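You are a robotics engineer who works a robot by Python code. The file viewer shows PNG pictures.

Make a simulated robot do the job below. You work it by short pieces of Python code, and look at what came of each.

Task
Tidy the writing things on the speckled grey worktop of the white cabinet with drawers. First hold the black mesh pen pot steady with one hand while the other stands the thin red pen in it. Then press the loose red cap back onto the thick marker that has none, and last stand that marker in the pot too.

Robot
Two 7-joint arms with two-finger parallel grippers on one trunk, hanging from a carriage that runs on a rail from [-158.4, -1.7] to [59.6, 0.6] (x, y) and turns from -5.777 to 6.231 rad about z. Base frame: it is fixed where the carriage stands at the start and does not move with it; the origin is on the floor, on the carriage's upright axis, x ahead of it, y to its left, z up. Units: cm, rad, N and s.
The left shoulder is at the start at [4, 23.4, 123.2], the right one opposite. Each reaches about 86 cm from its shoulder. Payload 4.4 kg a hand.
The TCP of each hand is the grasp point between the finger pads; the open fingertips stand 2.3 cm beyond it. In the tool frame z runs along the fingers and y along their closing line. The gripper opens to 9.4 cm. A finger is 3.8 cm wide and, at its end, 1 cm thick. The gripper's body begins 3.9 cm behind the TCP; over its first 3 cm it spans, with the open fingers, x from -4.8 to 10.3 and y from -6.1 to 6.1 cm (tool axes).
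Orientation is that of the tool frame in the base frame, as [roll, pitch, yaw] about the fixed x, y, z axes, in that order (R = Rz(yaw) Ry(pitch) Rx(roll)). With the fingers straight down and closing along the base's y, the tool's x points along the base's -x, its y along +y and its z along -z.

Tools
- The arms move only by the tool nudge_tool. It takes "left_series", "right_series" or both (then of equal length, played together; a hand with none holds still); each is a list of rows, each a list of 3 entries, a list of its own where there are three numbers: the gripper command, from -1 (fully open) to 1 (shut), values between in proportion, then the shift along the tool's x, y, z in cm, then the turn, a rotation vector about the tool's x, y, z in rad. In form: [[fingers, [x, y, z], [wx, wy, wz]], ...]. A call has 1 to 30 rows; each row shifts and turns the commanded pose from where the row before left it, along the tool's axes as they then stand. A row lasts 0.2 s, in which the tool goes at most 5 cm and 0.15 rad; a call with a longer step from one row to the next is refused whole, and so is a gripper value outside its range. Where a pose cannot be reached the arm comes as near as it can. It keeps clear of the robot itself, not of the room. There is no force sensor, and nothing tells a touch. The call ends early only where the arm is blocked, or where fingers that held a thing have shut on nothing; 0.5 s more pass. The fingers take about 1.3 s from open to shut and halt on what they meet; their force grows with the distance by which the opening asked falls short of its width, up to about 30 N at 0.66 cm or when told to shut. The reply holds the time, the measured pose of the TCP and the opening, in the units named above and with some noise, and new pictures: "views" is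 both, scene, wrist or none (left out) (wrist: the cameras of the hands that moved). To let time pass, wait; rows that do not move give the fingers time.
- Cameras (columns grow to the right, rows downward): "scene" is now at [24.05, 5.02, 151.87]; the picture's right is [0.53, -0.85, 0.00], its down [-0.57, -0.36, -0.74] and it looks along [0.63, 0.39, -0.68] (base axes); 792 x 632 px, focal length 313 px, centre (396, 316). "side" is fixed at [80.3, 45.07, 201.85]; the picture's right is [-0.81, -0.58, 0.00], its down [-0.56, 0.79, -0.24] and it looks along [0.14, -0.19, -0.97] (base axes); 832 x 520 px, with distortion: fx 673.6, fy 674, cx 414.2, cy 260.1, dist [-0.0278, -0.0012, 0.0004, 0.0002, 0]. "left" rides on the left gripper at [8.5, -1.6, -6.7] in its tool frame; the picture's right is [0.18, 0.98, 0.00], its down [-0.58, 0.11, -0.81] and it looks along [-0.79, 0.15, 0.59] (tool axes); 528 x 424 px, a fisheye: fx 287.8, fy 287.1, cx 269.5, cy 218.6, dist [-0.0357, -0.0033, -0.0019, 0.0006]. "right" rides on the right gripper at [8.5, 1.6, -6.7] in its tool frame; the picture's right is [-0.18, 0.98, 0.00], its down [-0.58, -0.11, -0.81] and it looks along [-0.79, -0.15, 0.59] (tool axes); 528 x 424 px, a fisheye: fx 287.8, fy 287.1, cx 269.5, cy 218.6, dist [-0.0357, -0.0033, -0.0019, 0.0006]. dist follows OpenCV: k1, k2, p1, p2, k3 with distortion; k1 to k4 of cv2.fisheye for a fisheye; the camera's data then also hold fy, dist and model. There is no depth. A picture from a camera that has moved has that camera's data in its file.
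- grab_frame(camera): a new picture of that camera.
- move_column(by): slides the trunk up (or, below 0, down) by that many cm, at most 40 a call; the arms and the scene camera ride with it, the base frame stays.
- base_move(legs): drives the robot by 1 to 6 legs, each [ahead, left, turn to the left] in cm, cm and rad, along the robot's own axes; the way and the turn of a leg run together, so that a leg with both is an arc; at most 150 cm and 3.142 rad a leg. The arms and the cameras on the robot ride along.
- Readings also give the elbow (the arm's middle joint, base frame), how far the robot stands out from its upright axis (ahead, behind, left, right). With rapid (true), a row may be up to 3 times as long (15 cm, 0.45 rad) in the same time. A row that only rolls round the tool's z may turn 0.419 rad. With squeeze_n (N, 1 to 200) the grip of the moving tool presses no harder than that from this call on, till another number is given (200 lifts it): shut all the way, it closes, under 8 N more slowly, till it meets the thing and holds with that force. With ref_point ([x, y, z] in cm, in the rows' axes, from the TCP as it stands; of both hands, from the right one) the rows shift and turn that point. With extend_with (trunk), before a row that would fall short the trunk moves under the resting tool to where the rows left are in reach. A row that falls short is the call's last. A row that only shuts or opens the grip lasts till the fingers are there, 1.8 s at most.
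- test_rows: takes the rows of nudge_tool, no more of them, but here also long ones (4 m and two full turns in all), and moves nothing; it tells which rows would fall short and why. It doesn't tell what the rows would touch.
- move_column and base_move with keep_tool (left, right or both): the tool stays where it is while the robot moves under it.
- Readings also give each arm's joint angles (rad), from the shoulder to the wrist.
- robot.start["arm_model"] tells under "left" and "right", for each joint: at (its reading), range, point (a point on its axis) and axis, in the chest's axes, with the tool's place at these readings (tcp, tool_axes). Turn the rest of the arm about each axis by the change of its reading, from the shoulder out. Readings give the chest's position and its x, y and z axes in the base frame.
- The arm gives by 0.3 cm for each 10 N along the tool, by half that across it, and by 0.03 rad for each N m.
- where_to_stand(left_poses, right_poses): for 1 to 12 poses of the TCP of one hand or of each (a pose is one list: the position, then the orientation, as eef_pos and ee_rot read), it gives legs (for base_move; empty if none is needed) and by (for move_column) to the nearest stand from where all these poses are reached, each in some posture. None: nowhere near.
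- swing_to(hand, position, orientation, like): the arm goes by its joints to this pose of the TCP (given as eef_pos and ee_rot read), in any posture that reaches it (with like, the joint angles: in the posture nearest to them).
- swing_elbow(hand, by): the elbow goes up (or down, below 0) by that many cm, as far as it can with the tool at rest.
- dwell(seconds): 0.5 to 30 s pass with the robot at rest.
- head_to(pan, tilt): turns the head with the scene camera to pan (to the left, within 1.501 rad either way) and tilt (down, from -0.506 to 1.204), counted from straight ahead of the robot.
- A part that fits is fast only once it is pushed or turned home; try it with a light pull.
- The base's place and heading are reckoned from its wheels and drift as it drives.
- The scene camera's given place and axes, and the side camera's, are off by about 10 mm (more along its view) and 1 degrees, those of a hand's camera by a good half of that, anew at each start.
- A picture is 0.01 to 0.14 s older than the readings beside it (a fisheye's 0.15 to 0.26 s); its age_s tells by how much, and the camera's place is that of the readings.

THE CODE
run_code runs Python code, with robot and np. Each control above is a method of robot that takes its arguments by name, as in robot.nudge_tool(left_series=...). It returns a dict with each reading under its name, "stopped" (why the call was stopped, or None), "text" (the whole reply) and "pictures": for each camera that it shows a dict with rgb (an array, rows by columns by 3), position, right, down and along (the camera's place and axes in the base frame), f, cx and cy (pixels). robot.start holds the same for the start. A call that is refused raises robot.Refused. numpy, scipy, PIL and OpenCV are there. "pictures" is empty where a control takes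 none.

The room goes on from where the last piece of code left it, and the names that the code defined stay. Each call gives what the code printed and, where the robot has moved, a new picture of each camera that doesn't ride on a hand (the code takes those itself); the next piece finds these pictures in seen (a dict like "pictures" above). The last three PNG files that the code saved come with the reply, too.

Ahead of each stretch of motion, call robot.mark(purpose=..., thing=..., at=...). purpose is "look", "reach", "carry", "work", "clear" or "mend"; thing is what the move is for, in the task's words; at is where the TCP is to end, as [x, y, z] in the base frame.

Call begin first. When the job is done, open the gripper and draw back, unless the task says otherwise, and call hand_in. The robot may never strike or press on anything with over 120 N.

Request:
begin()

```text
The code runs in /workdir/runs/start0.
t: 0.0
left_eef_pos: [39.8, 28.99, 124.99]
left_ee_rot: [-3.141, 0.001, -3.141]
left_width: 9.44
left_joint angles: [-0.323, 2.335, 0.536, 2.098, 2.25, -1.304, 0.766]
left_elbow: [15.06, 49.38, 148.17]
right_eef_pos: [60.87, -12.18, 122.74]
right_ee_rot: [-3.141, -0.001, -3.141]
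right_width: 9.4
right_joint angles: [1.6, 0.351, -1.134, 1.272, -1.682, 2.005, -2.238]
right_elbow: [40.28, -33.96, 125.42]
trunk travel left (down, up): [-36.9, 40.1]
robot x, y, heading: [0.07, -0.0, 0.003]
stands out: [66.4, 9.4, 57.7, 42.0]
chest position: [0.07, -0.03, 123.09]
chest axes: [[1.0, 0.0, 0.0], [0.0, 1.0, 0.0], [0.0, 0.0, 1.0]]
head pan, tilt: [0.557, 0.742]
at 0 s; pictures: scene, side
```

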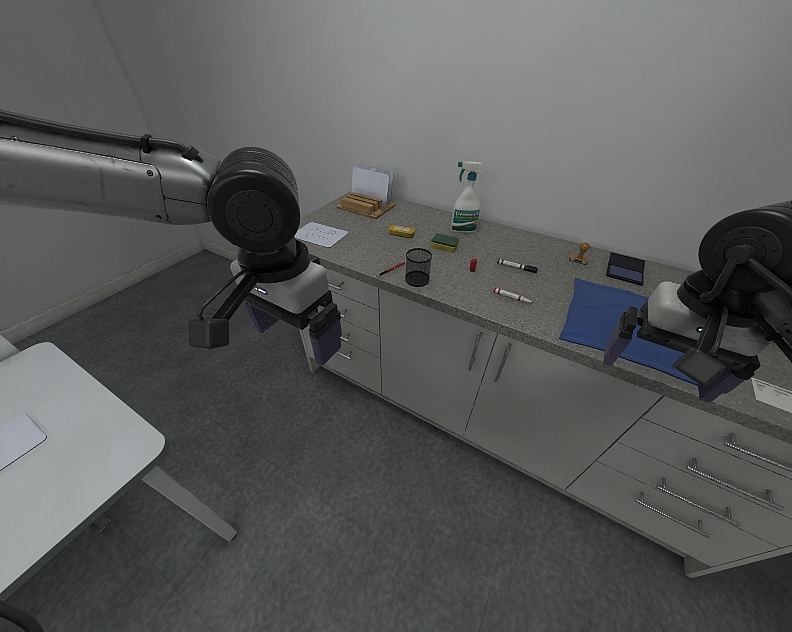

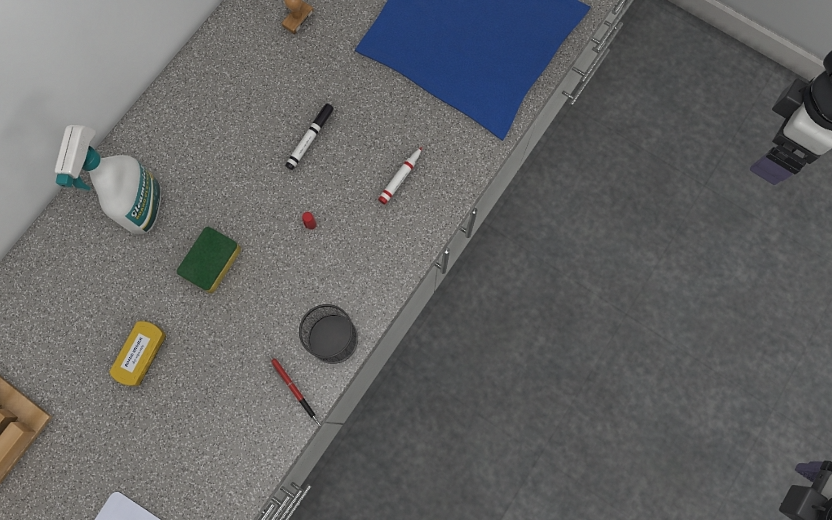

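```python
import numpy as np, cv2, os
from PIL import Image
s=robot.start
print(s.keys())
for k,v in s.items():
    if k not in('pictures','text'): print(k,v)
for n,p in s['pictures'].items():
    print(n,{k:v for k,v in p.items() if k!='rgb'})
print(os.listdir('.'))
def crop(img,x0,y0,x1,y1,sc,name):
    c=cv2.resize(img[y0:y1,x0:x1],None,fx=sc,fy=sc,interpolation=cv2.INTER_CUBIC)
    Image.fromarray(c).save(name)
crop(s['pictures']['scene']['rgb'],360,220,560,330,6,'a.png')
crop(s['pictures']['side']['rgb'],250,90,450,250,6,'b.png')
crop(s['pictures']['side']['rgb'],250,290,400,440,6,'c.png')
```

```text
dict_keys(['stopped', 'text', 't', 'left_eef_pos', 'left_ee_rot', 'left_width', 'left_joint angles', 'left_elbow', 'right_eef_pos', 'right_ee_rot', 'right_width', 'right_joint angles', 'right_elbow', 'trunk travel left (down, up)', 'robot x, y, heading', 'stands out', 'chest position', 'chest axes', 'head pan, tilt', 'pictures', 'arm_model'])
stopped None
t 0.0
left_eef_pos [39.8, 28.99, 124.99]
left_ee_rot [-3.141, 0.001, -3.141]
left_width 9.44
left_joint angles [-0.323, 2.335, 0.536, 2.098, 2.25, -1.304, 0.766]
left_elbow [15.06, 49.38, 148.17]
right_eef_pos [60.87, -12.18, 122.74]
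right_ee_rot [-3.141, -0.001, -3.141]
right_width 9.4
right_joint angles [1.6, 0.351, -1.134, 1.272, -1.682, 2.005, -2.238]
right_elbow [40.28, -33.96, 125.42]
trunk travel left (down, up) [-36.9, 40.1]
robot x, y, heading [0.07, -0.0, 0.003]
stands out [66.4, 9.4, 57.7, 42.0]
chest position [0.07, -0.03, 123.09]
chest axes [[1.0, 0.0, 0.0], [0.0, 1.0, 0.0], [0.0, 0.0, 1.0]]
head pan, tilt [0.557, 0.742]
arm_model {'left': {'at': [-0.32341, 2.33525, 0.53564, 2.09823, 2.24955, -1.30306, 0.76585], 'range': [[-1.15192, 2.96706], [-0.40143, 2.56563], [-2.56563, 2.56563], [0.03491, 2.51327], [-2.86234, 2.86234], [-2.00713, 2.00713], [-3.00197, 3.00197]], 'point': [[4.0, 16.14, 0.0], [4.0, 23.43, 0.0], [6.47, 31.54, 7.37], [15.15, 49.36, 24.82], [24.45, 43.79, 23.95], [39.84, 29.0, 18.1], [39.84, 29.0, 12.6]], 'axis': [[0.0, -1.0, 0.0], [0.9482, 0.0, -0.3177], [-0.2199, -0.7218, -0.6562], [0.2867, 0.5952, -0.7507], [-0.6951, 0.6685, 0.2645], [-0.6932, -0.7208, 0.0], [0.0, 0.0001, 1.0]], 'slides': [False, False, False, False, False, False, False], 'tcp': [39.84, 28.99, 1.9], 'tool_axes': [[-1.0, 0.0, 0.0], [0.0, 1.0, -0.0001], [0.0, -0.0001, -1.0]]}, 'right': {'at': [1.60082, 0.35133, -1.13394, 1.27269, -1.6818, 2.00556, -2.23804], 'range': [[-1.15192, 2.96706], [-0.40143, 2.56563], [-2.56563, 2.56563], [0.03491, 2.51327], [-2.86234, 2.86234], [-2.00713, 2.00713], [-3.00197, 3.00197]], 'point': [[4.0, -16.14, 0.0], [4.0, -23.44, 0.0], [14.54, -27.3, 0.32], [40.08, -33.66, 2.41], [48.46, -28.05, 6.48], [60.89, -12.29, 15.81], [60.89, -12.29, 10.31]], 'axis': [[0.0, -1.0, 0.0], [0.03, 0.0, -0.9995], [0.9385, -0.3441, 0.0282], [-0.1727, -0.3972, 0.9013], [0.5614, 0.7122, 0.4214], [-0.7853, 0.6192, -0.0004], [0.0005, -0.0001, -1.0]], 'slides': [False, False, False, False, False, False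, False], 'tcp': [60.89, -12.29, -0.39], 'tool_axes': [[-1.0, 0.0005, -0.0005], [0.0005, 1.0, -0.0001], [0.0005, -0.0001, -1.0]]}}
scene {'position': array([ 24.05,   5.02, 151.87]), 'right': array([ 0.5289, -0.8487,  0.    ]), 'down': array([-0.5736, -0.3575, -0.7371]), 'along': array([ 0.6255,  0.3898, -0.6758]), 'f': 312.8, 'cx': 396.0, 'cy': 316.0, 'age_s': 0.014}
right {'position': array([ 52.31, -10.77, 129.58]), 'right': array([1.854e-01, 9.827e-01, 2.000e-04]), 'down': array([ 0.5803, -0.1096,  0.8071]), 'along': array([ 0.7931, -0.1494, -0.5905]), 'f': 287.8, 'cx': 269.5, 'cy': 218.6, 'fy': 287.1, 'dist': array([-0.0357, -0.0033, -0.0019,  0.0006]), 'model': 'fisheye', 'age_s': 0.177}
left {'position': array([ 31.24,  27.37, 131.9 ]), 'right': array([-1.844e-01,  9.828e-01,  2.000e-04]), 'down': array([0.5805, 0.1088, 0.807 ]), 'along': array([ 0.7931,  0.1489, -0.5905]), 'f': 287.8, 'cx': 269.5, 'cy': 218.6, 'fy': 287.1, 'dist': array([-0.0357, -0.0033, -0.0019,  0.0006]), 'model': 'fisheye', 'age_s': 0.221}
side {'position': array([ 80.3 ,  45.07, 201.85]), 'right': array([-0.8143, -0.5804,  0.    ]), 'down': array([-0.5636,  0.7908, -0.2387]), 'along': array([ 0.1385, -0.1944, -0.9711]), 'f': 673.6, 'cx': 414.2, 'cy': 260.1, 'fy': 674.0, 'dist': array([-0.0278, -0.0012,  0.0004,  0.0002,  0.    ]), 'model': 'radial', 'age_s': 0.034}
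['now.json', '.link', '.new', '.mark', '.shown', 'printed.txt', 'pics']
at 0 s; pictures: a.png, b.png, c.png
```

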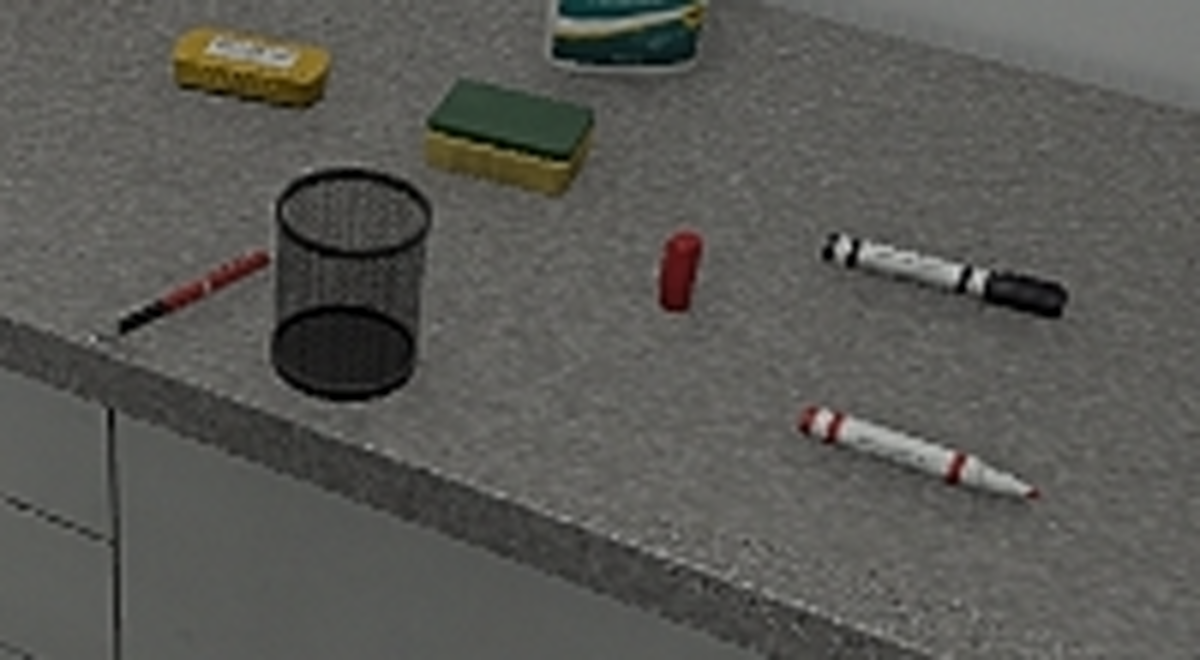

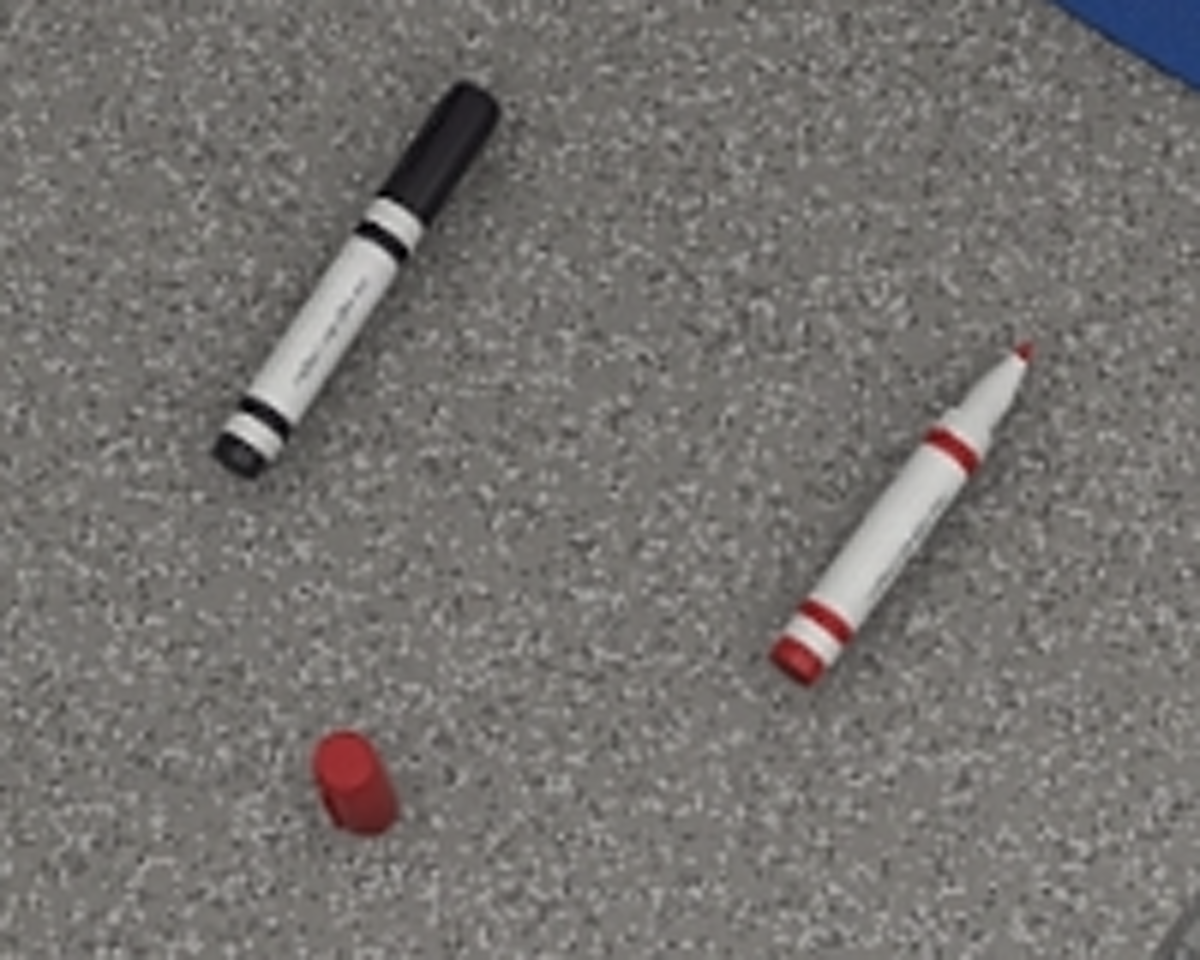

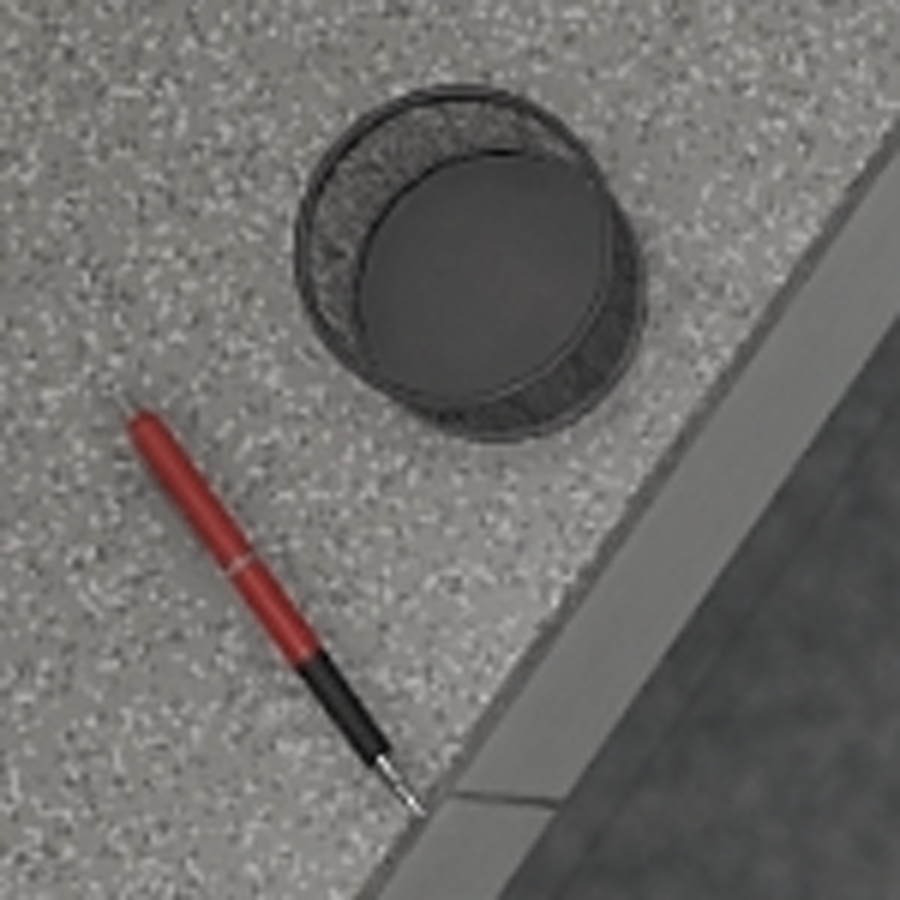

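```python
from scipy.spatial.transform import Rotation as Rot
np.set_printoptions(precision=3,suppress=True,linewidth=150)
def Kof(p): return np.array([[p['f'],0,p['cx']],[0,p.get('fy',p['f']),p['cy']],[0,0,1.]])
def Rof(p): return np.array([p['right'],p['down'],p['along']]).T
def ray(p,uv):
    uv=np.array(uv,float).reshape(1,1,2); K=Kof(p)
    if p.get('model')=='fisheye': n=cv2.fisheye.undistortPoints(uv,K,np.array(p['dist'],float))[0,0]
    elif 'dist' in p: n=cv2.undistortPoints(uv,K,np.array(p['dist'],float))[0,0]
    else: n=(uv[0,0]-K[:2,2])/K[0,0]
    d=Rof(p)@np.array([n[0],n[1],1.]); return np.array(p['position'],float),d/np.linalg.norm(d)
def proj(p,X):
    X=np.atleast_2d(np.array(X,float)); c=(X-p['position'])@Rof(p); K=Kof(p)
    if p.get('model')=='fisheye':
        r=np.hypot(c[:,0],c[:,1]); th=np.arctan2(r,c[:,2]); k=p['dist']
        td=th*(1+k[0]*th**2+k[1]*th**4+k[2]*th**6+k[3]*th**8)
        return np.c_[K[0,0]*td*c[:,0]/np.maximum(r,1e-9)+K[0,2],K[1,1]*td*c[:,1]/np.maximum(r,1e-9)+K[1,2]]
    return cv2.projectPoints(c.reshape(-1,1,3),np.zeros(3),np.zeros(3),K,np.array(p.get('dist',np.zeros(5)),float))[0].reshape(-1,2)
def tri(*rs):
    A=np.zeros((3,3));b=np.zeros(3)
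    for o,d in rs:
        M=np.eye(3)-np.outer(d,d);A+=M;b+=M@o
    x=np.linalg.solve(A,b)
    return x,[float(np.linalg.norm(np.cross(x-o,d))) for o,d in rs]
def onz(p,uv,z):
    o,d=ray(p,uv); return o+d*(z-o[2])/d[2]
P0=s['pictures']; sc=P0['scene']; sd=P0['side']
A=lambda x,y:(360+(x+.5)/6-.5,220+(y+.5)/6-.5)
B=lambda x,y:(250+(x+.5)/6-.5,90+(y+.5)/6-.5)
C=lambda x,y:(250+(x+.5)/6-.5,290+(y+.5)/6-.5)
pts={'mtip':(A(1040,495),B(1029,345)),'mband1':(A(958,467),B(951,450)),'mband2':(A(833,427),B(826,620)),'mend':(A(802,418),B(793,668)),
'captop':(A(685,240),B(343,760)),'capbot':(A(675,302),B(371,808)),
'bkend':(A(828,246),B(237,460)),'bkcap':(A(1063,300),B(479,94)),
'potrim':(A(353,212),C(452,247)),'potbot':(A(344,353),C(500,296)),
'penend':(A(268,257),C(137,415)),'penmid':(A(165,305),C(309,656)),'pengrip':(A(120,328),C(379,756)),'pentip':(A(88,343),C(422,812))}
for k,(a,b) in pts.items():
    print(k,*tri(ray(sc,a),ray(sd,b)))
Image.fromarray(P0['left']['rgb']).save('a.png');Image.fromarray(P0['right']['rgb']).save('b.png')
crop(sc['rgb'],0,100,792,450,2,'c.png')
```

```text
mtip [106.172   7.194  92.744] [1.1491537221148498, 1.1491537221148205]
mband1 [106.055  11.201  92.876] [1.1786764334307096, 1.1786764334307136]
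mband2 [105.873  17.5    92.928] [1.236821414498872, 1.236821414498873]
mend [105.815  19.144  92.861] [1.19934190537184, 1.1993419053718188]
captop [113.505  29.168  96.056] [1.167273473929043, 1.1672734739290467]
capbot [113.311  29.097  92.081] [1.0599857814174454, 1.0599857814174407]
bkend [122.565  23.331  92.788] [1.214497852901715, 1.2144978529017034]
bkcap [123.772  10.315  93.063] [1.2611361141525381, 1.2611361141525388]
potrim [ 98.741  42.384 101.097] [0.9429246122968338, 0.9429246122968337]
potbot [98.512 42.365 92.449] [0.916044441026545, 0.9160444410265393]
penend [104.503  50.651  92.421] [0.9708424782157992, 0.9708424782157671]
penmid [96.834 52.871 92.698] [0.8561950774738998, 0.8561950774738823]
pengrip [93.764 53.83  92.609] [0.8364805710264823, 0.8364805710264754]
pentip [91.87  54.446 92.529] [1.0006716660605501, 1.0006716660605512]
at 0 s; pictures: a.png, b.png, c.png
```

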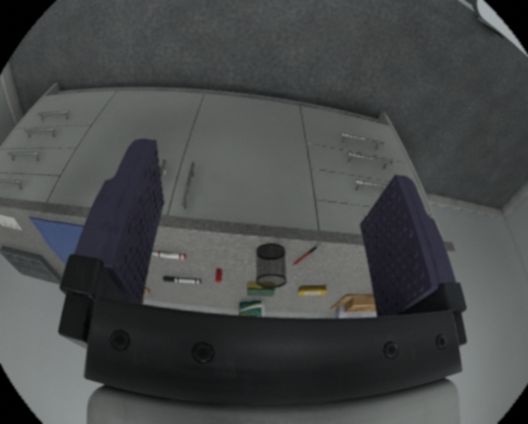

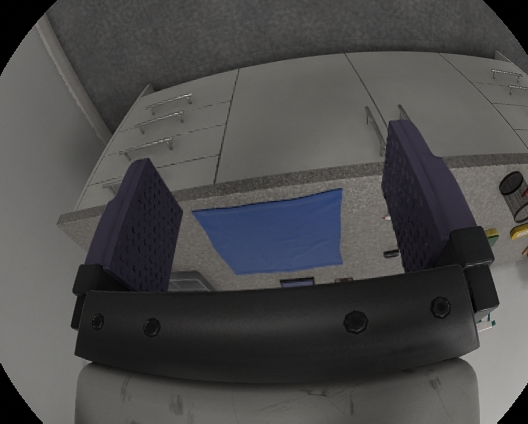

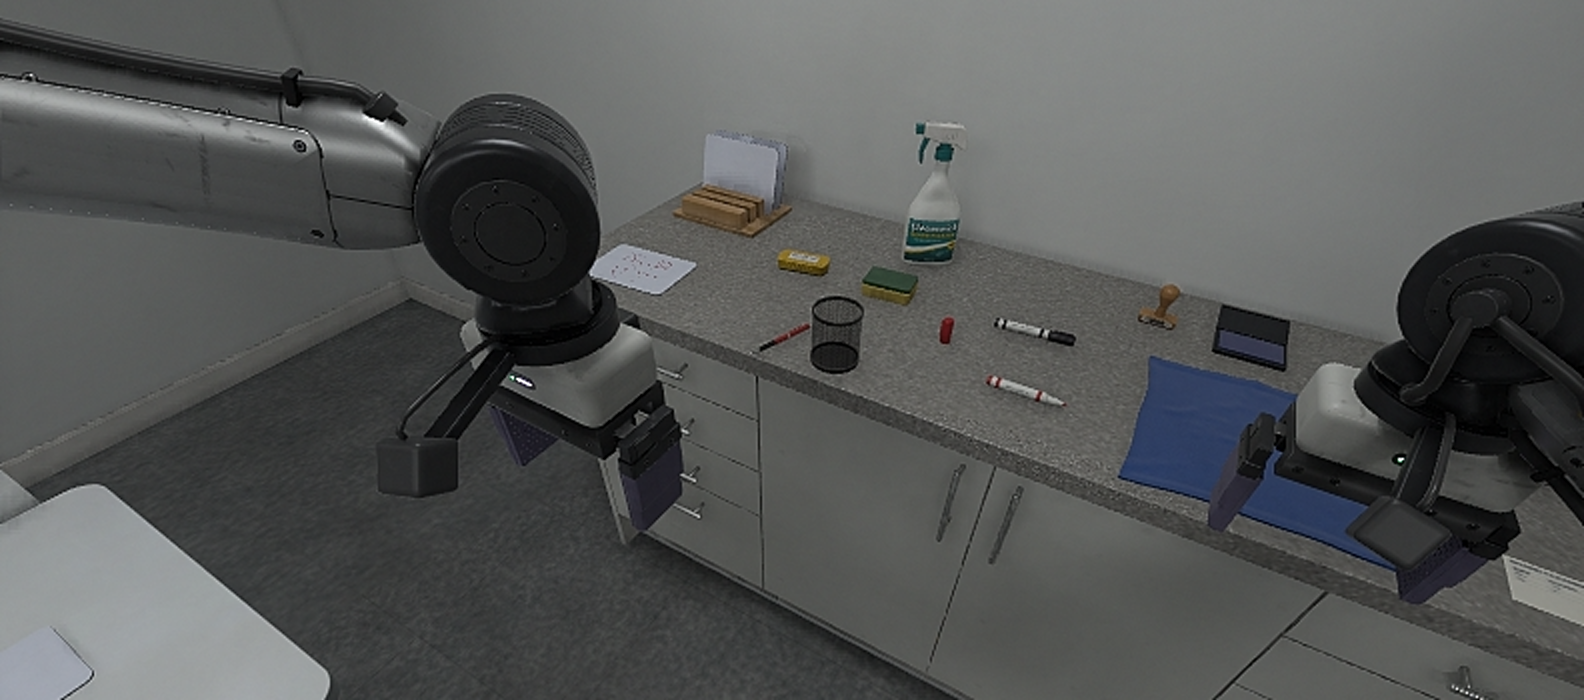

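```python
def avg(cam,n=6):
    ims=[];rs=[]
    for i in range(n):
        r=robot.grab_frame(camera=cam); p=r['pictures'][cam]; ims.append(p['rgb'].astype(np.float32)); rs.append(r)
    q=dict(p); q['rgb']=np.clip(np.mean(ims,0)+.5,0,255).astype(np.uint8)
    for k in('position','right','down','along'): q[k]=np.mean([r['pictures'][cam][k] for r in rs],0)
    q['all']=[{k:v for k,v in r['pictures'][cam].items() if k!='rgb'} for r in rs]
    return q,rs[-1]
F0={}
for c in('scene','side','left','right'):
    F0[c],r=avg(c,6)
print(r.keys()); print(r['text'])
print([a['position'] for a in F0['left']['all']],[a['along'] for a in F0['left']['all']])
crop(F0['left']['rgb'],140,220,360,320,6,'a.png')
crop(F0['right']['rgb'],368,150,528,280,6,'b.png')
crop(F0['side']['rgb'],280,130,440,250,8,'c.png')
```

```text
dict_keys(['stopped', 'text', 'taken', 'pictures'])
taken
[array([ 31.24,  27.37, 131.9 ]), array([ 31.24,  27.37, 131.9 ]), array([ 31.24,  27.37, 131.9 ]), array([ 31.24,  27.37, 131.9 ]), array([ 31.24,  27.37, 131.9 ]), array([ 31.24,  27.37, 131.9 ])] [array([ 0.793,  0.149, -0.591]), array([ 0.793,  0.149, -0.591]), array([ 0.793,  0.149, -0.591]), array([ 0.793,  0.149, -0.591]), array([ 0.793,  0.149, -0.591]), array([ 0.793,  0.149, -0.591])]
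at 0 s; pictures: a.png, b.png, c.png
```

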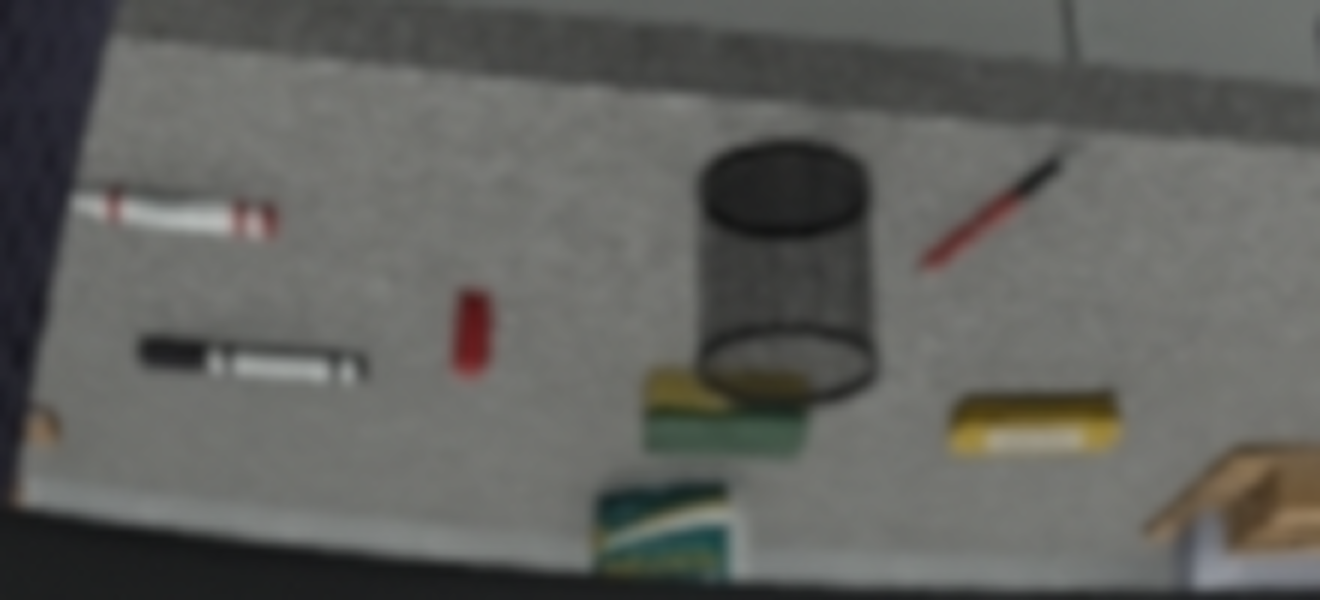

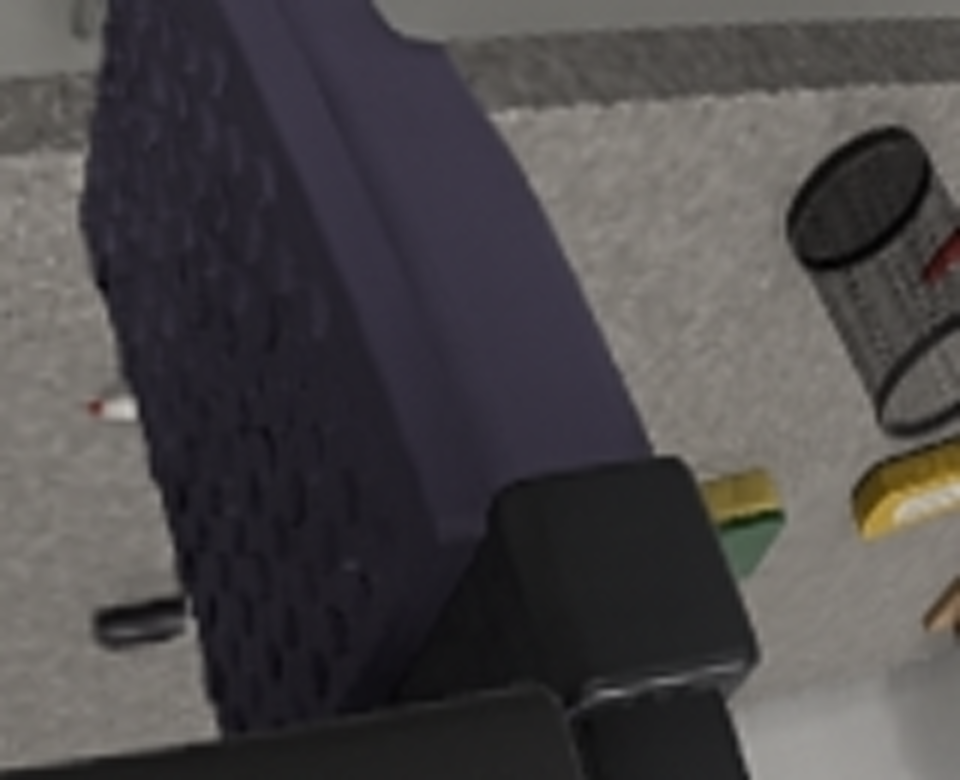

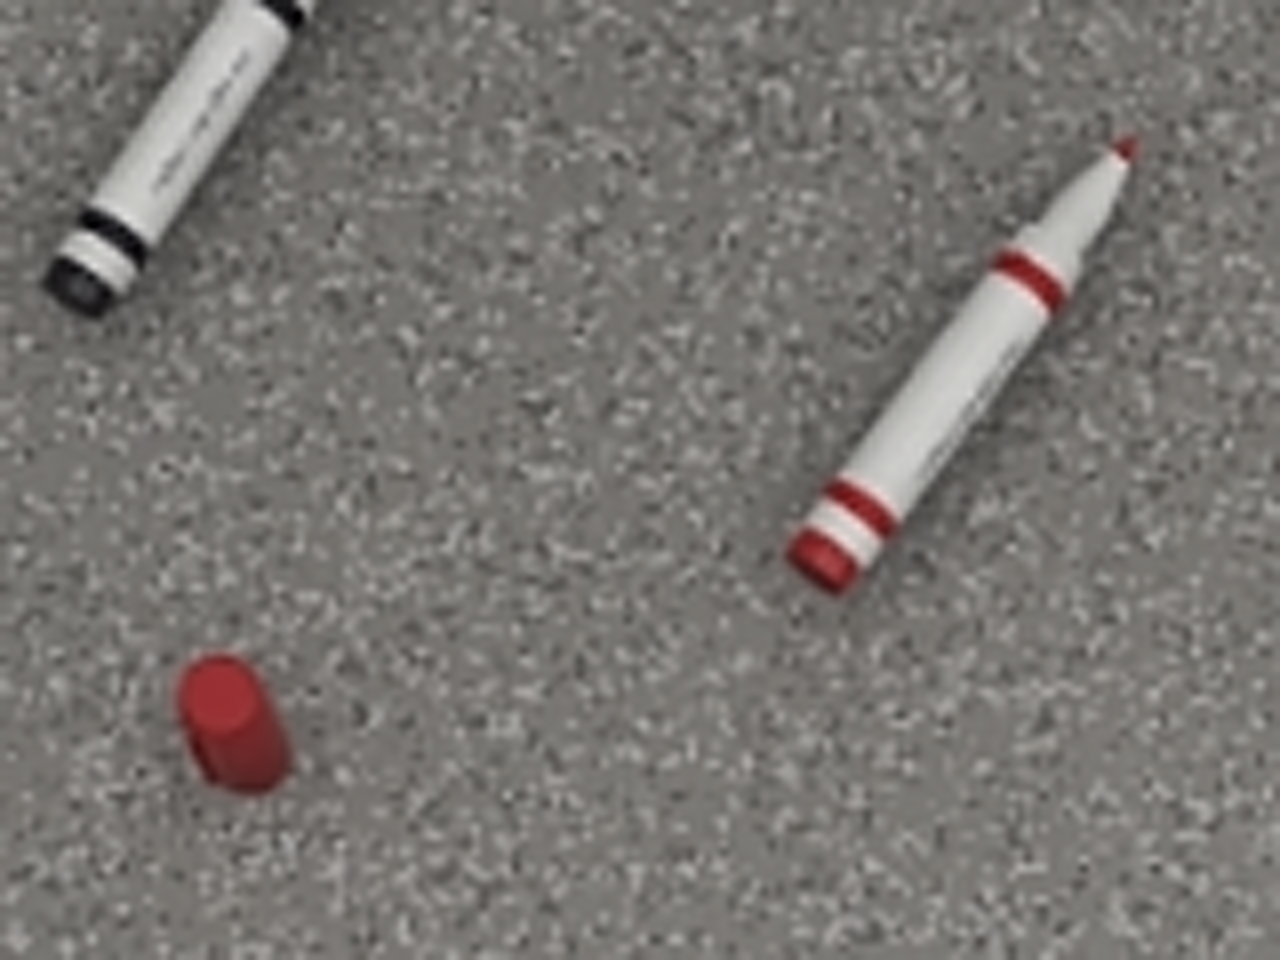

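```python
from scipy.optimize import least_squares
def corr(p,d):
    q=dict(p); R=Rof(p); q['position']=np.array(p['position'])+R@d[:3]; R2=R@Rot.from_rotvec(d[3:6]).as_matrix()
    q['right'],q['down'],q['along']=R2.T; return q
L=lambda x,y:(140+(x+.5)/6-.5,220+(y+.5)/6-.5)
Rr=lambda x,y:(368+(x+.5)/6-.5,150+(y+.5)/6-.5)
obs=[]
for k,(a,b) in pts.items():
    if k=='pentip': continue
    obs+=[('scene',k,a),('side',k,b)]
for k,uv in {'mband1':L(114,206),'mband2':L(240,218),'mend':L(277,221),'captop':L(470,370),'capbot':L(475,296),'bkend':L(368,368),'bkcap':L(138,350),'potrim':L(787,364),'potbot':L(785,188),'penend':L(922,267),'penmid':L(1016,196),'pengrip':L(1059,160)}.items(): obs.append(('left',k,uv))
for k,uv in {'mtip':Rr(86,408),'bkcap':Rr(96,628),'potbot':Rr(860,198),'penend':Rr(925,278)}.items(): obs.append(('right',k,uv))
names=[k for k in pts if k!='pentip']; cams=['scene','side','left','right']
X0=np.array([tri(ray(sc,pts[k][0]),ray(sd,pts[k][1]))[0] for k in names])
hh={'mtip':.9,'mband1':.9,'mband2':.9,'mend':.9,'capbot':0,'bkend':.9,'bkcap':.95,'potbot':.2,'penend':.5,'penmid':.5,'pengrip':.5}
def res(v):
    D=v[:24].reshape(4,6);X=v[24:-1].reshape(-1,3);zt=v[-1];r=[]
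    cp={c:corr(F0[c],D[i]) for i,c in enumerate(cams)}
    for c,k,uv in obs: r+=list((proj(cp[c],X[names.index(k)])[0]-uv)/0.5)
    for i,c in enumerate(cams):
        f=1 if i<2 else .55
        r+=list(D[i,:3]/(np.array([.6,.6,1.])*f))+list(D[i,3:]/(0.011*f))
    for k,h in hh.items(): r.append((X[names.index(k),2]-zt-h)/.12)
    return np.array(r)
o=least_squares(res,np.r_[np.zeros(24),X0.ravel(),92])
cov=np.linalg.inv(o.jac.T@o.jac)
print(o.cost,o.x[:24].reshape(4,6),o.x[-1],np.sqrt(cov[-1,-1]))
W0={k:o.x[24:-1].reshape(-1,3)[i] for i,k in enumerate(names)}
for k in names: print(k,W0[k])
D0=dict(zip(cams,o.x[:24].reshape(4,6)))
sdc=corr(F0['side'],D0['side']); zt=o.x[-1]
print('rim dia',np.linalg.norm(onz(sdc,C(293,247),W0['potrim'][2])-onz(sdc,C(613,247),W0['potrim'][2])))
for n,uv,h in [('sponge',(208,258),3),('bottle',(135,200),0),('eraser',(136,353),2),('edge1',(322,420),0),('edge2',(570,65),0),('cloth',(503,138),0),('wall',(100,140),0),('pentip',pts['pentip'][1],.5)]: print(n,onz(sdc,uv,zt+h))
```

```text
13.865903667865924 [[ 0.454  0.177 -2.545 -0.005  0.017  0.   ]
 [ 0.19   0.19   0.122  0.004  0.013  0.004]
 [ 0.01   0.006  0.153  0.002  0.005  0.001]
 [ 0.242 -0.004  0.424 -0.001 -0.001 -0.   ]] 92.68278177265978 0.6452117357049618
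mtip [105.181   5.019  93.505]
mband1 [105.119   9.047  93.606]
mband2 [105.021  15.343  93.576]
mend [104.953  17.051  93.557]
captop [112.653  27.049  96.816]
capbot [112.458  26.977  92.703]
bkend [121.586  21.113  93.575]
bkcap [122.798   7.936  93.677]
potrim [ 98.118  40.543 101.617]
potbot [97.852 40.455 92.94 ]
penend [103.792  48.576  93.178]
penmid [96.241 50.95  93.211]
pengrip [93.17  51.953 93.134]
rim dia 7.949380590575654
sponge [121.794  41.723  95.683]
bottle [139.675  40.928  92.683]
eraser [121.689  60.327  94.683]
edge1 [91.628 51.69  92.683]
edge2 [ 92.556 -24.004  92.683]
cloth [94.636 -4.948 92.683]
wall [152.014  36.081  92.683]
pentip [91.391 52.449 93.183]
at 0 s; pictures: none, as the robot has not moved
```

```python
AM=s['arm_model']
def rv(v): return cv2.Rodrigues(np.array(v,float))[0]
def lg(R): return Rot.from_matrix(R).as_rotvec()
def fk(h,q):
    m=AM[h];R=np.eye(3);t=np.zeros(3);ax=[];pt=[]
    for i in range(7):
        a=np.array(m['axis'][i]);a=a/np.linalg.norm(a);p=np.array(m['point'][i])
        ax.append(R@a);pt.append(R@p+t)
        Ri=rv(a*(q[i]-m['at'][i])); t=R@(p-Ri@p)+t; R=R@Ri
    P=R@np.array(m['tcp'])+t; Rt=R@np.array(m['tool_axes']).T
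    J=np.array([np.r_[np.cross(a,P-p),a*30] for a,p in zip(ax,pt)]).T
    return P,Rt,J,np.array(pt)
def Rz(a): return rv([0,0,a])
def ori(head,down):
    # head: heading (deg) of tool x when fingers are down; down: deg fingers below horizontal (camera on top)
    h=np.radians(head);d=np.radians(down)
    z=np.array([np.cos(h)*np.cos(d),np.sin(h)*np.cos(d),-np.sin(d)]);x=np.array([np.cos(h)*np.sin(d),np.sin(h)*np.sin(d),np.cos(d)])
    return np.c_[x,np.cross(z,x),z]
def ikstep(h,q,P,R,it=6,k=0.02):
    rg=np.array(AM[h]['range']);mid=rg.mean(1);hw=(rg[:,1]-rg[:,0])/2
    for i in range(it):
        p,Rt,J,_=fk(h,q);e=np.r_[P-p,30*lg(R@Rt.T)]
        Ji=J.T@np.linalg.inv(J@J.T+1.0*np.eye(6))
        u=(q-mid)/hw; g=-k*4*u**5/hw if i<it-2 else np.zeros(7)
        q=np.clip(q+Ji@e+(np.eye(7)-Ji@J)@g,rg[:,0],rg[:,1])
    p,Rt,J,pt=fk(h,q)
    return q,np.linalg.norm(np.r_[P-p,30*lg(R@Rt.T)]),(hw-abs(q-mid)).min(),pt
def sim(h,q,stand,keys,verbose=True):
    c=np.array([stand[0],.5,stand[2]]);Rb=Rz(stand[1]);q=np.array(q,float)
    out=[]
    for a,b in zip(keys[:-1],keys[1:]):
        a=np.array(a,float);b=np.array(b,float);n=int(max(np.linalg.norm((b-a)[:3])/4,np.abs((b-a)[3:]).max()/8,1))+1;we=0;wm=9
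        for t in np.linspace(0,1,n+1)[1:]:
            k=a+(b-a)*t;q,e,m,pt=ikstep(h,q,Rb.T@(k[:3]-c),Rb.T@ori(k[3],k[4]));we=max(we,e);wm=min(wm,m)
        out.append((we,wm))
        if verbose: print(h,b,'err %.2f marg %.2f'%(we,wm),q.round(2),'elb',(Rb@pt[3]+c).round(0))
    return out
def startkey(h,stand):
    p=np.array(AM[h]['tcp']);p=Rz(stand[1])@p+[stand[0],.5,stand[2]];return [*p,180+np.degrees(stand[1]),90]
for stand in[(58,.4,123),(58,.6,123),(52,.4,123),(58,.2,123)]:
    print(stand)
    sim('right',s['right_joint angles'],stand,[startkey('right',stand),[94,31,102,70,15],[97.4,39.3,99.3,70,15],[94,30,104,70,15],[105,12,108,-90,90],[105,12,95.2,-90,90],[105,12,105,-90,90],[105,22,104,20,0]])
    sim('left',s['left_joint angles'],stand,[startkey('left',stand),[102,49,105,343,90],[102,49,95.2,343,90],[102,49,108,343,90],[97,41.5,116,325,0],[97,41.5,105,325,0],[93,44,114,325,10],[112.5,27,106,280,90],[112.5,27,97,280,90],[105,22,116,280,90],[98,40.5,116,280,90],[98,40.5,106,280,90]])
```

```text
105. -90.  90.] err 7.09 marg 0.00 [ 1.02  0.35 -0.92  1.88 -2.    2.01  3.  ] elb [104. -17. 106.]
right [105.  22. 104.  20.   0.] err 4.55 marg 0.00 [ 1.84 -0.13 -2.45  1.94 -2.82  1.84  2.56] elb [101.   1. 130.]
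left [102.  49. 105. 343.  90.] err 1.34 marg 0.00 [-1.07  2.57  0.64  1.5   2.13 -1.02  3.  ] elb [ 72.  53. 136.]
left [102.   49.   95.2 343.   90. ] err 6.12 marg 0.00 [-1.15  2.57  0.58  1.46  2.09 -0.84  3.  ] elb [ 73.  53. 134.]
left [102.  49. 108. 343.  90.] err 3.06 marg 0.00 [-1.02  2.57  0.67  1.5   2.14 -1.08  3.  ] elb [ 72.  52. 138.]
left [ 97.   41.5 116.  325.    0. ] err 24.92 marg 0.00 [ 1.32  1.14 -1.33  2.12  2.33 -0.32  2.1 ] elb [ 57.  61. 119.]
left [ 97.   41.5 105.  325.    0. ] err 0.00 marg 0.19 [ 0.52  1.04 -0.76  1.93  2.63 -0.33  1.6 ] elb [ 52.  57. 106.]
left [ 93.  44. 114. 325.  10.] err 0.00 marg 0.28 [ 0.93  1.33 -1.03  2.09  2.42 -0.34  2.1 ] elb [ 48.  61. 117.]
left [112.5  27.  106.  280.   90. ] err 0.00 marg 0.42 [ 1.63  0.24 -1.7   1.28  1.66 -1.48  2.37] elb [ 84.  44. 125.]
left [112.5  27.   97.  280.   90. ] err 0.00 marg 0.57 [ 1.5   0.22 -1.75  1.23  1.57 -1.36  2.36] elb [ 85.  43. 120.]
left [105.  22. 116. 280.  90.] err 0.00 marg 0.37 [ 1.8   0.31 -1.62  1.61  1.79 -1.58  2.63] elb [ 82.  45. 131.]
left [ 98.   40.5 116.  280.   90. ] err 0.00 marg 0.40 [ 1.84  0.76 -1.69  1.77  1.78 -1.6   2.35] elb [ 69.  56. 131.]
left [ 98.   40.5 106.  280.   90. ] err 0.00 marg 0.46 [ 1.7   0.77 -1.77  1.8   1.64 -1.44  2.37] elb [ 70.  57. 126.]
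(58, 0.6, 123)
right [ 94.  31. 102.  70.  15.] err 11.56 marg 0.00 [ 0.52  0.3  -0.98  2.16 -2.86  1.03  0.67] elb [ 96. -13.  92.]
right [97.4 39.3 99.3 70.  15. ] err 10.39 marg 0.00 [ 0.39 -0.04 -0.69  1.8  -2.86  0.83  0.2 ] elb [86. -4. 89.]
right [ 94.  30. 104.  70.  15.] err 7.64 marg 0.00 [ 0.16 -0.09 -0.55  2.2  -2.86  1.08 -0.04] elb [79. -7. 87.]
right [105.  12. 108. -90.  90.] err 18.68 marg 0.00 [ 1.7   0.77 -1.69  2.05 -1.5   1.5   3.  ] elb [112. -20. 126.]
right [105.   12.   95.2 -90.   90. ] err 13.61 marg 0.00 [ 1.24  0.75 -1.5   2.   -1.85  1.53  3.  ] elb [111. -20. 114.]
right [105.  12. 105. -90.  90.] err 11.68 marg 0.00 [ 0.99  0.62 -0.88  2.05 -1.88  2.01  3.  ] elb [109. -17. 107.]
right [105.  22. 104.  20.   0.] err 8.34 marg 0.00 [ 1.86  0.01 -2.53  2.08 -2.75  1.96  2.66] elb [104.   5. 131.]
left [102.  49. 105. 343.  90.] err 13.69 marg 0.00 [-1.15  2.57  0.95  1.33  2.01 -1.17  3.  ] elb [ 63.  55. 135.]
left [102.   49.   95.2 343.   90. ] err 19.71 marg 0.00 [-1.15  2.57  0.8   1.34  2.02 -0.95  3.  ] elb [ 63.  55. 134.]
left [102.  49. 108. 343.  90.] err 17.48 marg 0.00 [-1.15  2.57  0.99  1.32  2.02 -1.23  3.  ] elb [ 63.  54. 135.]
left [ 97.   41.5 116.  325.    0. ] err 56.12 marg 0.00 [-1.15  1.84  1.88  2.51  2.46  0.19  1.73] elb [ 38.  58. 129.]
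left [ 97.   41.5 105.  325.    0. ] err 13.16 marg 0.00 [-1.15  2.57  0.44  1.79  1.5   0.98  3.  ] elb [ 62.  55. 133.]
left [ 93.  44. 114. 325.  10.] err 14.87 marg 0.00 [-0.83  2.57  0.2   1.95  1.45  0.9   3.  ] elb [ 58.  53. 142.]
left [112.5  27.  106.  280.   90. ] err 36.93 marg 0.00 [-1.15  2.57  1.17  1.44  1.91 -1.19  2.4 ] elb [ 63.  54. 135.]
left [112.5  27.   97.  280.   90. ] err 37.51 marg 0.00 [-1.15  2.57  1.05  1.48  1.84 -1.03  2.46] elb [ 63.  54. 135.]
left [105.  22. 116. 280.  90.] err 35.05 marg 0.00 [-1.15  2.57  1.36  1.63  1.92 -1.38  2.58] elb [ 63.  54. 136.]
left [ 98.   40.5 116.  280.   90. ] err 22.26 marg 0.00 [-1.15  2.57  1.25  1.59  1.93 -1.43  2.2 ] elb [ 63.  54. 136.]
left [ 98.   40.5 106.  280.   90. ] err 10.01 marg 0.00 [-1.15  2.57  1.05  1.64  1.88 -1.19  2.22] elb [ 63.  54. 135.]
(52, 0.4, 123)
right [ 94.  31. 102.  70.  15.] err 4.38 marg 0.00 [ 0.68  0.2  -1.05  1.9  -2.86  0.81  0.57] elb [ 89. -14.  95.]
right [97.4 39.3 99.3 70.  15. ] err 3.54 marg 0.00 [ 0.66 -0.05 -0.91  1.51 -2.86  0.65  0.3 ] elb [86. -6. 95.]
right [ 94.  30. 104.  70.  15.] err 1.95 marg 0.00 [ 0.52  0.08 -0.82  1.95 -2.86  0.91  0.24] elb [ 84. -12.  91.]
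right [105.  12. 108. -90.  90.] err 10.18 marg 0.00 [ 1.44  0.5  -1.36  1.7  -1.67  1.74  3.  ] elb [102. -20. 119.]
right [105.   12.   95.2 -90.   90. ] err 4.19 marg 0.00 [ 1.16  0.47 -1.32  1.64 -1.93  1.65  3.  ] elb [100. -20. 110.]
right [105.  12. 105. -90.  90.] err 3.05 marg 0.00 [ 1.22  0.45 -1.13  1.7  -1.86  1.88  3.  ] elb [101. -19. 112.]
right [105.  22. 104.  20.   0.] err 1.31 marg 0.00 [ 1.83 -0.05 -2.48  1.83 -2.86  1.68  2.52] elb [ 97.  -2. 130.]
left [102.  49. 105. 343.  90.] err 7.52 marg 0.00 [-1.15  2.57  0.82  1.24  2.09 -1.16  2.98] elb [ 68.  53. 134.]
left [102.   49.   95.2 343.   90. ] err 14.99 marg 0.00 [-1.15  2.57  0.69  1.24  2.13 -0.95  2.97] elb [ 68.  53. 134.]
left [102.  49. 108. 343.  90.] err 12.15 marg 0.00 [-1.15  2.57  0.86  1.24  2.09 -1.22  2.98] elb [ 68.  53. 134.]
left [ 97.   41.5 116.  325.    0. ] err 74.04 marg 0.00 [-1.15  1.73  2.54  2.51  1.21 -0.53  3.  ] elb [ 38.  60. 128.]
left [ 97.   41.5 105.  325.    0. ] err 16.93 marg 0.00 [-1.15  2.46  0.41  1.77  1.53  0.95  3.  ] elb [ 64.  56. 133.]
left [ 93.  44. 114. 325.  10.] err 14.79 marg 0.00 [-0.77  2.54  0.07  1.94  1.5   0.91  3.  ] elb [ 60.  52. 143.]
left [112.5  27.  106.  280.   90. ] err 46.29 marg 0.00 [-1.15  2.57  0.79  1.33  2.22 -1.    2.26] elb [ 68.  53. 134.]
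left [112.5  27.   97.  280.   90. ] err 33.09 marg 0.00 [-1.15  2.57  0.97  1.29  1.96 -1.03  2.34] elb [ 68.  52. 135.]
left [105.  22. 116. 280.  90.] err 30.41 marg 0.00 [-1.15  2.57  1.29  1.48  1.95 -1.41  2.52] elb [ 68.  52. 136.]
left [ 98.   40.5 116.  280.   90. ] err 16.76 marg 0.00 [-1.14  2.56  1.16  1.53  1.94 -1.43  2.2 ] elb [ 68.  52. 136.]
left [ 98.   40.5 106.  280.   90. ] err 3.52 marg 0.00 [-1.15  2.57  0.95  1.57  1.92 -1.17  2.21] elb [ 68.  52. 135.]
(58, 0.2, 123)
right [ 94.  31. 102.  70.  15.] err 5.66 marg 0.00 [ 0.65 -0.   -1.19  1.87 -2.86  0.84  0.53] elb [ 89. -14.  94.]
right [97.4 39.3 99.3 70.  15. ] err 4.91 marg 0.00 [ 0.59 -0.25 -1.05  1.47 -2.86  0.66  0.25] elb [85. -6. 94.]
right [ 94.  30. 104.  70.  15.] err 3.44 marg 0.00 [ 0.46 -0.11 -0.98  1.92 -2.86  0.94  0.18] elb [ 83. -12.  91.]
right [105.  12. 108. -90.  90.] err 11.50 marg 0.00 [ 1.45  0.24 -1.39  1.7  -1.67  1.74  3.  ] elb [104. -20. 119.]
right [105.   12.   95.2 -90.   90. ] err 5.71 marg 0.00 [ 1.1   0.22 -1.3   1.64 -2.02  1.75  3.  ] elb [101. -20. 107.]
right [105.  12. 105. -90.  90.] err 2.89 marg 0.00 [ 1.12  0.15 -1.05  1.7  -2.01  2.01  3.  ] elb [101. -18. 108.]
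right [105.  22. 104.  20.   0.] err 0.55 marg 0.00 [ 1.82 -0.29 -2.38  1.8  -2.86  1.71  2.48] elb [ 98.  -2. 129.]
left [102.  49. 105. 343.  90.] err 1.47 marg 0.00 [-0.83  2.44  0.3   1.7   2.18 -0.88  3.  ] elb [ 76.  52. 141.]
left [102.   49.   95.2 343.   90. ] err 1.04 marg 0.00 [-1.03  2.54  0.22  1.64  2.23 -0.64  3.  ] elb [ 81.  50. 136.]
left [102.  49. 108. 343.  90.] err 0.33 marg 0.00 [-0.76  2.48  0.26  1.7   2.26 -0.91  3.  ] elb [ 75.  51. 143.]
left [ 97.   41.5 116.  325.    0. ] err 28.24 marg 0.00 [-1.15  1.59  1.03  2.15  2.86 -0.24  0.83] elb [ 54.  62. 123.]
left [ 97.   41.5 105.  325.    0. ] err 50.04 marg 0.00 [-1.15  1.63  1.02  2.07  2.86 -0.3   0.15] elb [ 55.  62. 123.]
left [ 93.  44. 114. 325.  10.] err 33.42 marg 0.00 [-1.04  1.42  0.89  2.21  2.64 -0.3   1.89] elb [ 48.  61. 120.]
left [112.5  27.  106.  280.   90. ] err 7.88 marg 0.00 [-1.15  2.57  0.93  1.53  1.97 -1.14  2.44] elb [ 84.  48. 135.]
left [112.5  27.   97.  280.   90. ] err 13.70 marg 0.00 [-1.15  2.57  0.84  1.53  1.91 -0.97  2.47] elb [ 84.  48. 134.]
left [105.  22. 116. 280.  90.] err 10.52 marg 0.00 [-1.07  2.57  1.16  1.8   1.97 -1.35  2.69] elb [ 83.  48. 138.]
left [ 98.   40.5 116.  280.   90. ] err 0.00 marg 0.04 [-0.87  2.17  0.92  1.94  1.91 -1.4   2.37] elb [ 70.  57. 137.]
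left [ 98.   40.5 106.  280.   90. ] err 0.00 marg 0.17 [-0.98  2.21  0.77  1.98  1.78 -1.16  2.41] elb [ 72.  57. 135.]
at 0 s; pictures: none, as the robot has not moved
```

```python
def pose(r,h): return np.array(r[h+'_eef_pos'],float),Rot.from_euler('xyz',r[h+'_ee_rot']).as_matrix()
def torows(p0,ps,gs):
    rows=[];P,R=p0
    if np.isscalar(gs): gs=[gs]*len(ps)
    for (P2,R2),g in zip(ps,gs):
        rows.append([float(g),[float(v) for v in R.T@(np.array(P2)-P)],[float(v) for v in lg(R.T@R2)]]);P,R=np.array(P2,float),R2
    return rows
def K(x,y,z,h,d): return np.array([x,y,z],float),ori(h,d)
def vtest(h,stand,keys):
    c=np.array([stand[0],.5,stand[2]-123.09]);Rb=Rz(stand[1])
    ps=[(Rb.T@(P-c),Rb.T@R) for P,R in keys]
    return robot.test_rows(**{h+'_series':torows(pose(s,h),ps,-1)})
kl=[K(102,49,105,163,90),K(102,49,95.2,163,90),K(102,49,108,163,90),K(98,40.5,116,150,155),K(98,40.5,105,150,155),K(92,44,112,150,145),K(98,40.5,116,170,90),K(112.5,27,106,200,90),K(112.5,27,97,200,90),K(105,22,116,200,90),K(98,40.5,116,200,90),K(98,40.5,106,200,90)]
kr=[K(95,31,102,75,15),K(97.5,39.3,99.3,75,15),K(95,30,104,75,15),K(100,20,108,0,55),K(105,12,108,-90,90),K(105,12,95.2,-90,90),K(105,12,105,-90,90),K(105,22,104,20,0)]
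import time
t0=time.time()
r=vtest('left',(56,.1,123),kl);print(r)
r=vtest('right',(56,.1,123),kr);print(r)
print(time.time()-t0)
```

```text
{'stopped': None, 'text': 'left hand would fall short: row 8, 9, 10 (row 8: joint 1, 2 at its end (1 is at the shoulder); short by 1.6 cm and 0.035 rad; another posture of the arm reaches the last pose; with extend_with the robot looks for a place from which the rows are in reach)', 'left hand would fall short': 'row 8, 9, 10 (row 8: joint 1, 2 at its end (1 is at the shoulder); short by 1.6 cm and 0.035 rad; another posture of the arm reaches the last pose; with extend_with the robot looks for a place from which the rows are in reach)', 'pictures': {}}
{'stopped': None, 'text': 'every row is in reach', 'every row is in reach': '', 'pictures': {}}
2.4266066551208496
at 0 s; pictures: scene, side
```

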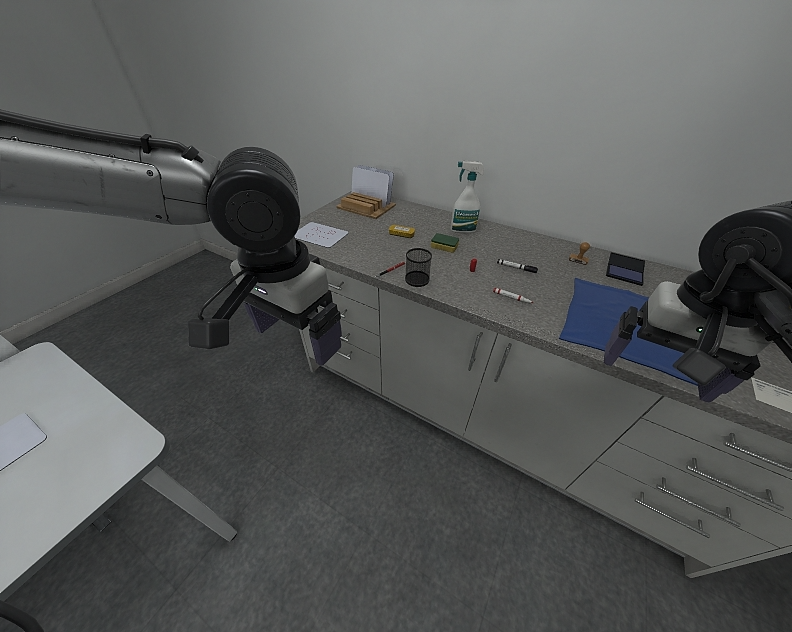

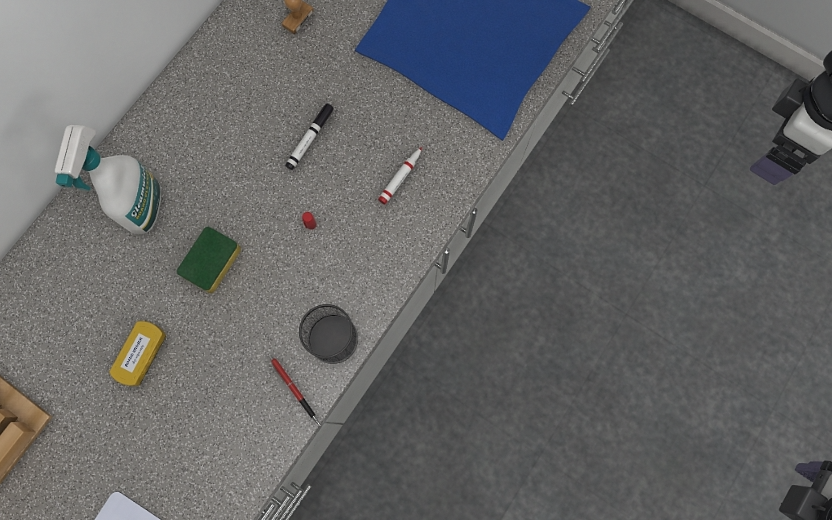

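```python
crop(F0['scene']['rgb'],170,130,370,380,4,'a.png')
crop(F0['scene']['rgb'],590,190,792,410,5,'b.png')
im=np.hstack([F0['left']['rgb'],F0['right']['rgb']]); im=(255*(im/255.)**.6).astype(np.uint8)
crop(im,0,90,1056,424,1.8,'c.png')
for st in[(59,0,123),(59,.1,123),(59,-.1,123),(59,.1,128),(59,.1,118),(59,.2,123)]:
    print(st,vtest('left',st,kl)['text'][:130],'|',vtest('right',st,kr)['text'][:130])
```

```text
(59, 0, 123) every row is in reach | every row is in reach
(59, 0.1, 123) left hand would fall short: row 9, 10 (row 9: joint 1, 2 at its end (1 is at the shoulder); short by 6.9 cm and 0.0 rad; another p | every row is in reach
(59, -0.1, 123) every row is in reach | right hand would fall short: row 4, 5, 6, 7, 8 (row 4: joint 5 at its end (1 is at the shoulder); short by 10.1 cm and 1.239 rad; 
(59, 0.1, 128) left hand would fall short: row 8, 9, 10 (row 8: joint 1, 2 at its end (1 is at the shoulder); short by 1.4 cm and 0.035 rad; anot | every row is in reach
(59, 0.1, 118) left hand would fall short: row 9 (row 9: joint 1, 2 at its end (1 is at the shoulder); short by 1.9 cm and 0.0 rad; another postu | every row is in reach
(59, 0.2, 123) left hand would fall short: row 8, 9, 10 (row 8: joint 1, 2 at its end (1 is at the shoulder); short by 4.5 cm and 0.105 rad; anot | every row is in reach
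at 0 s; pictures: scene, side, a.png, b.png, c.png
```

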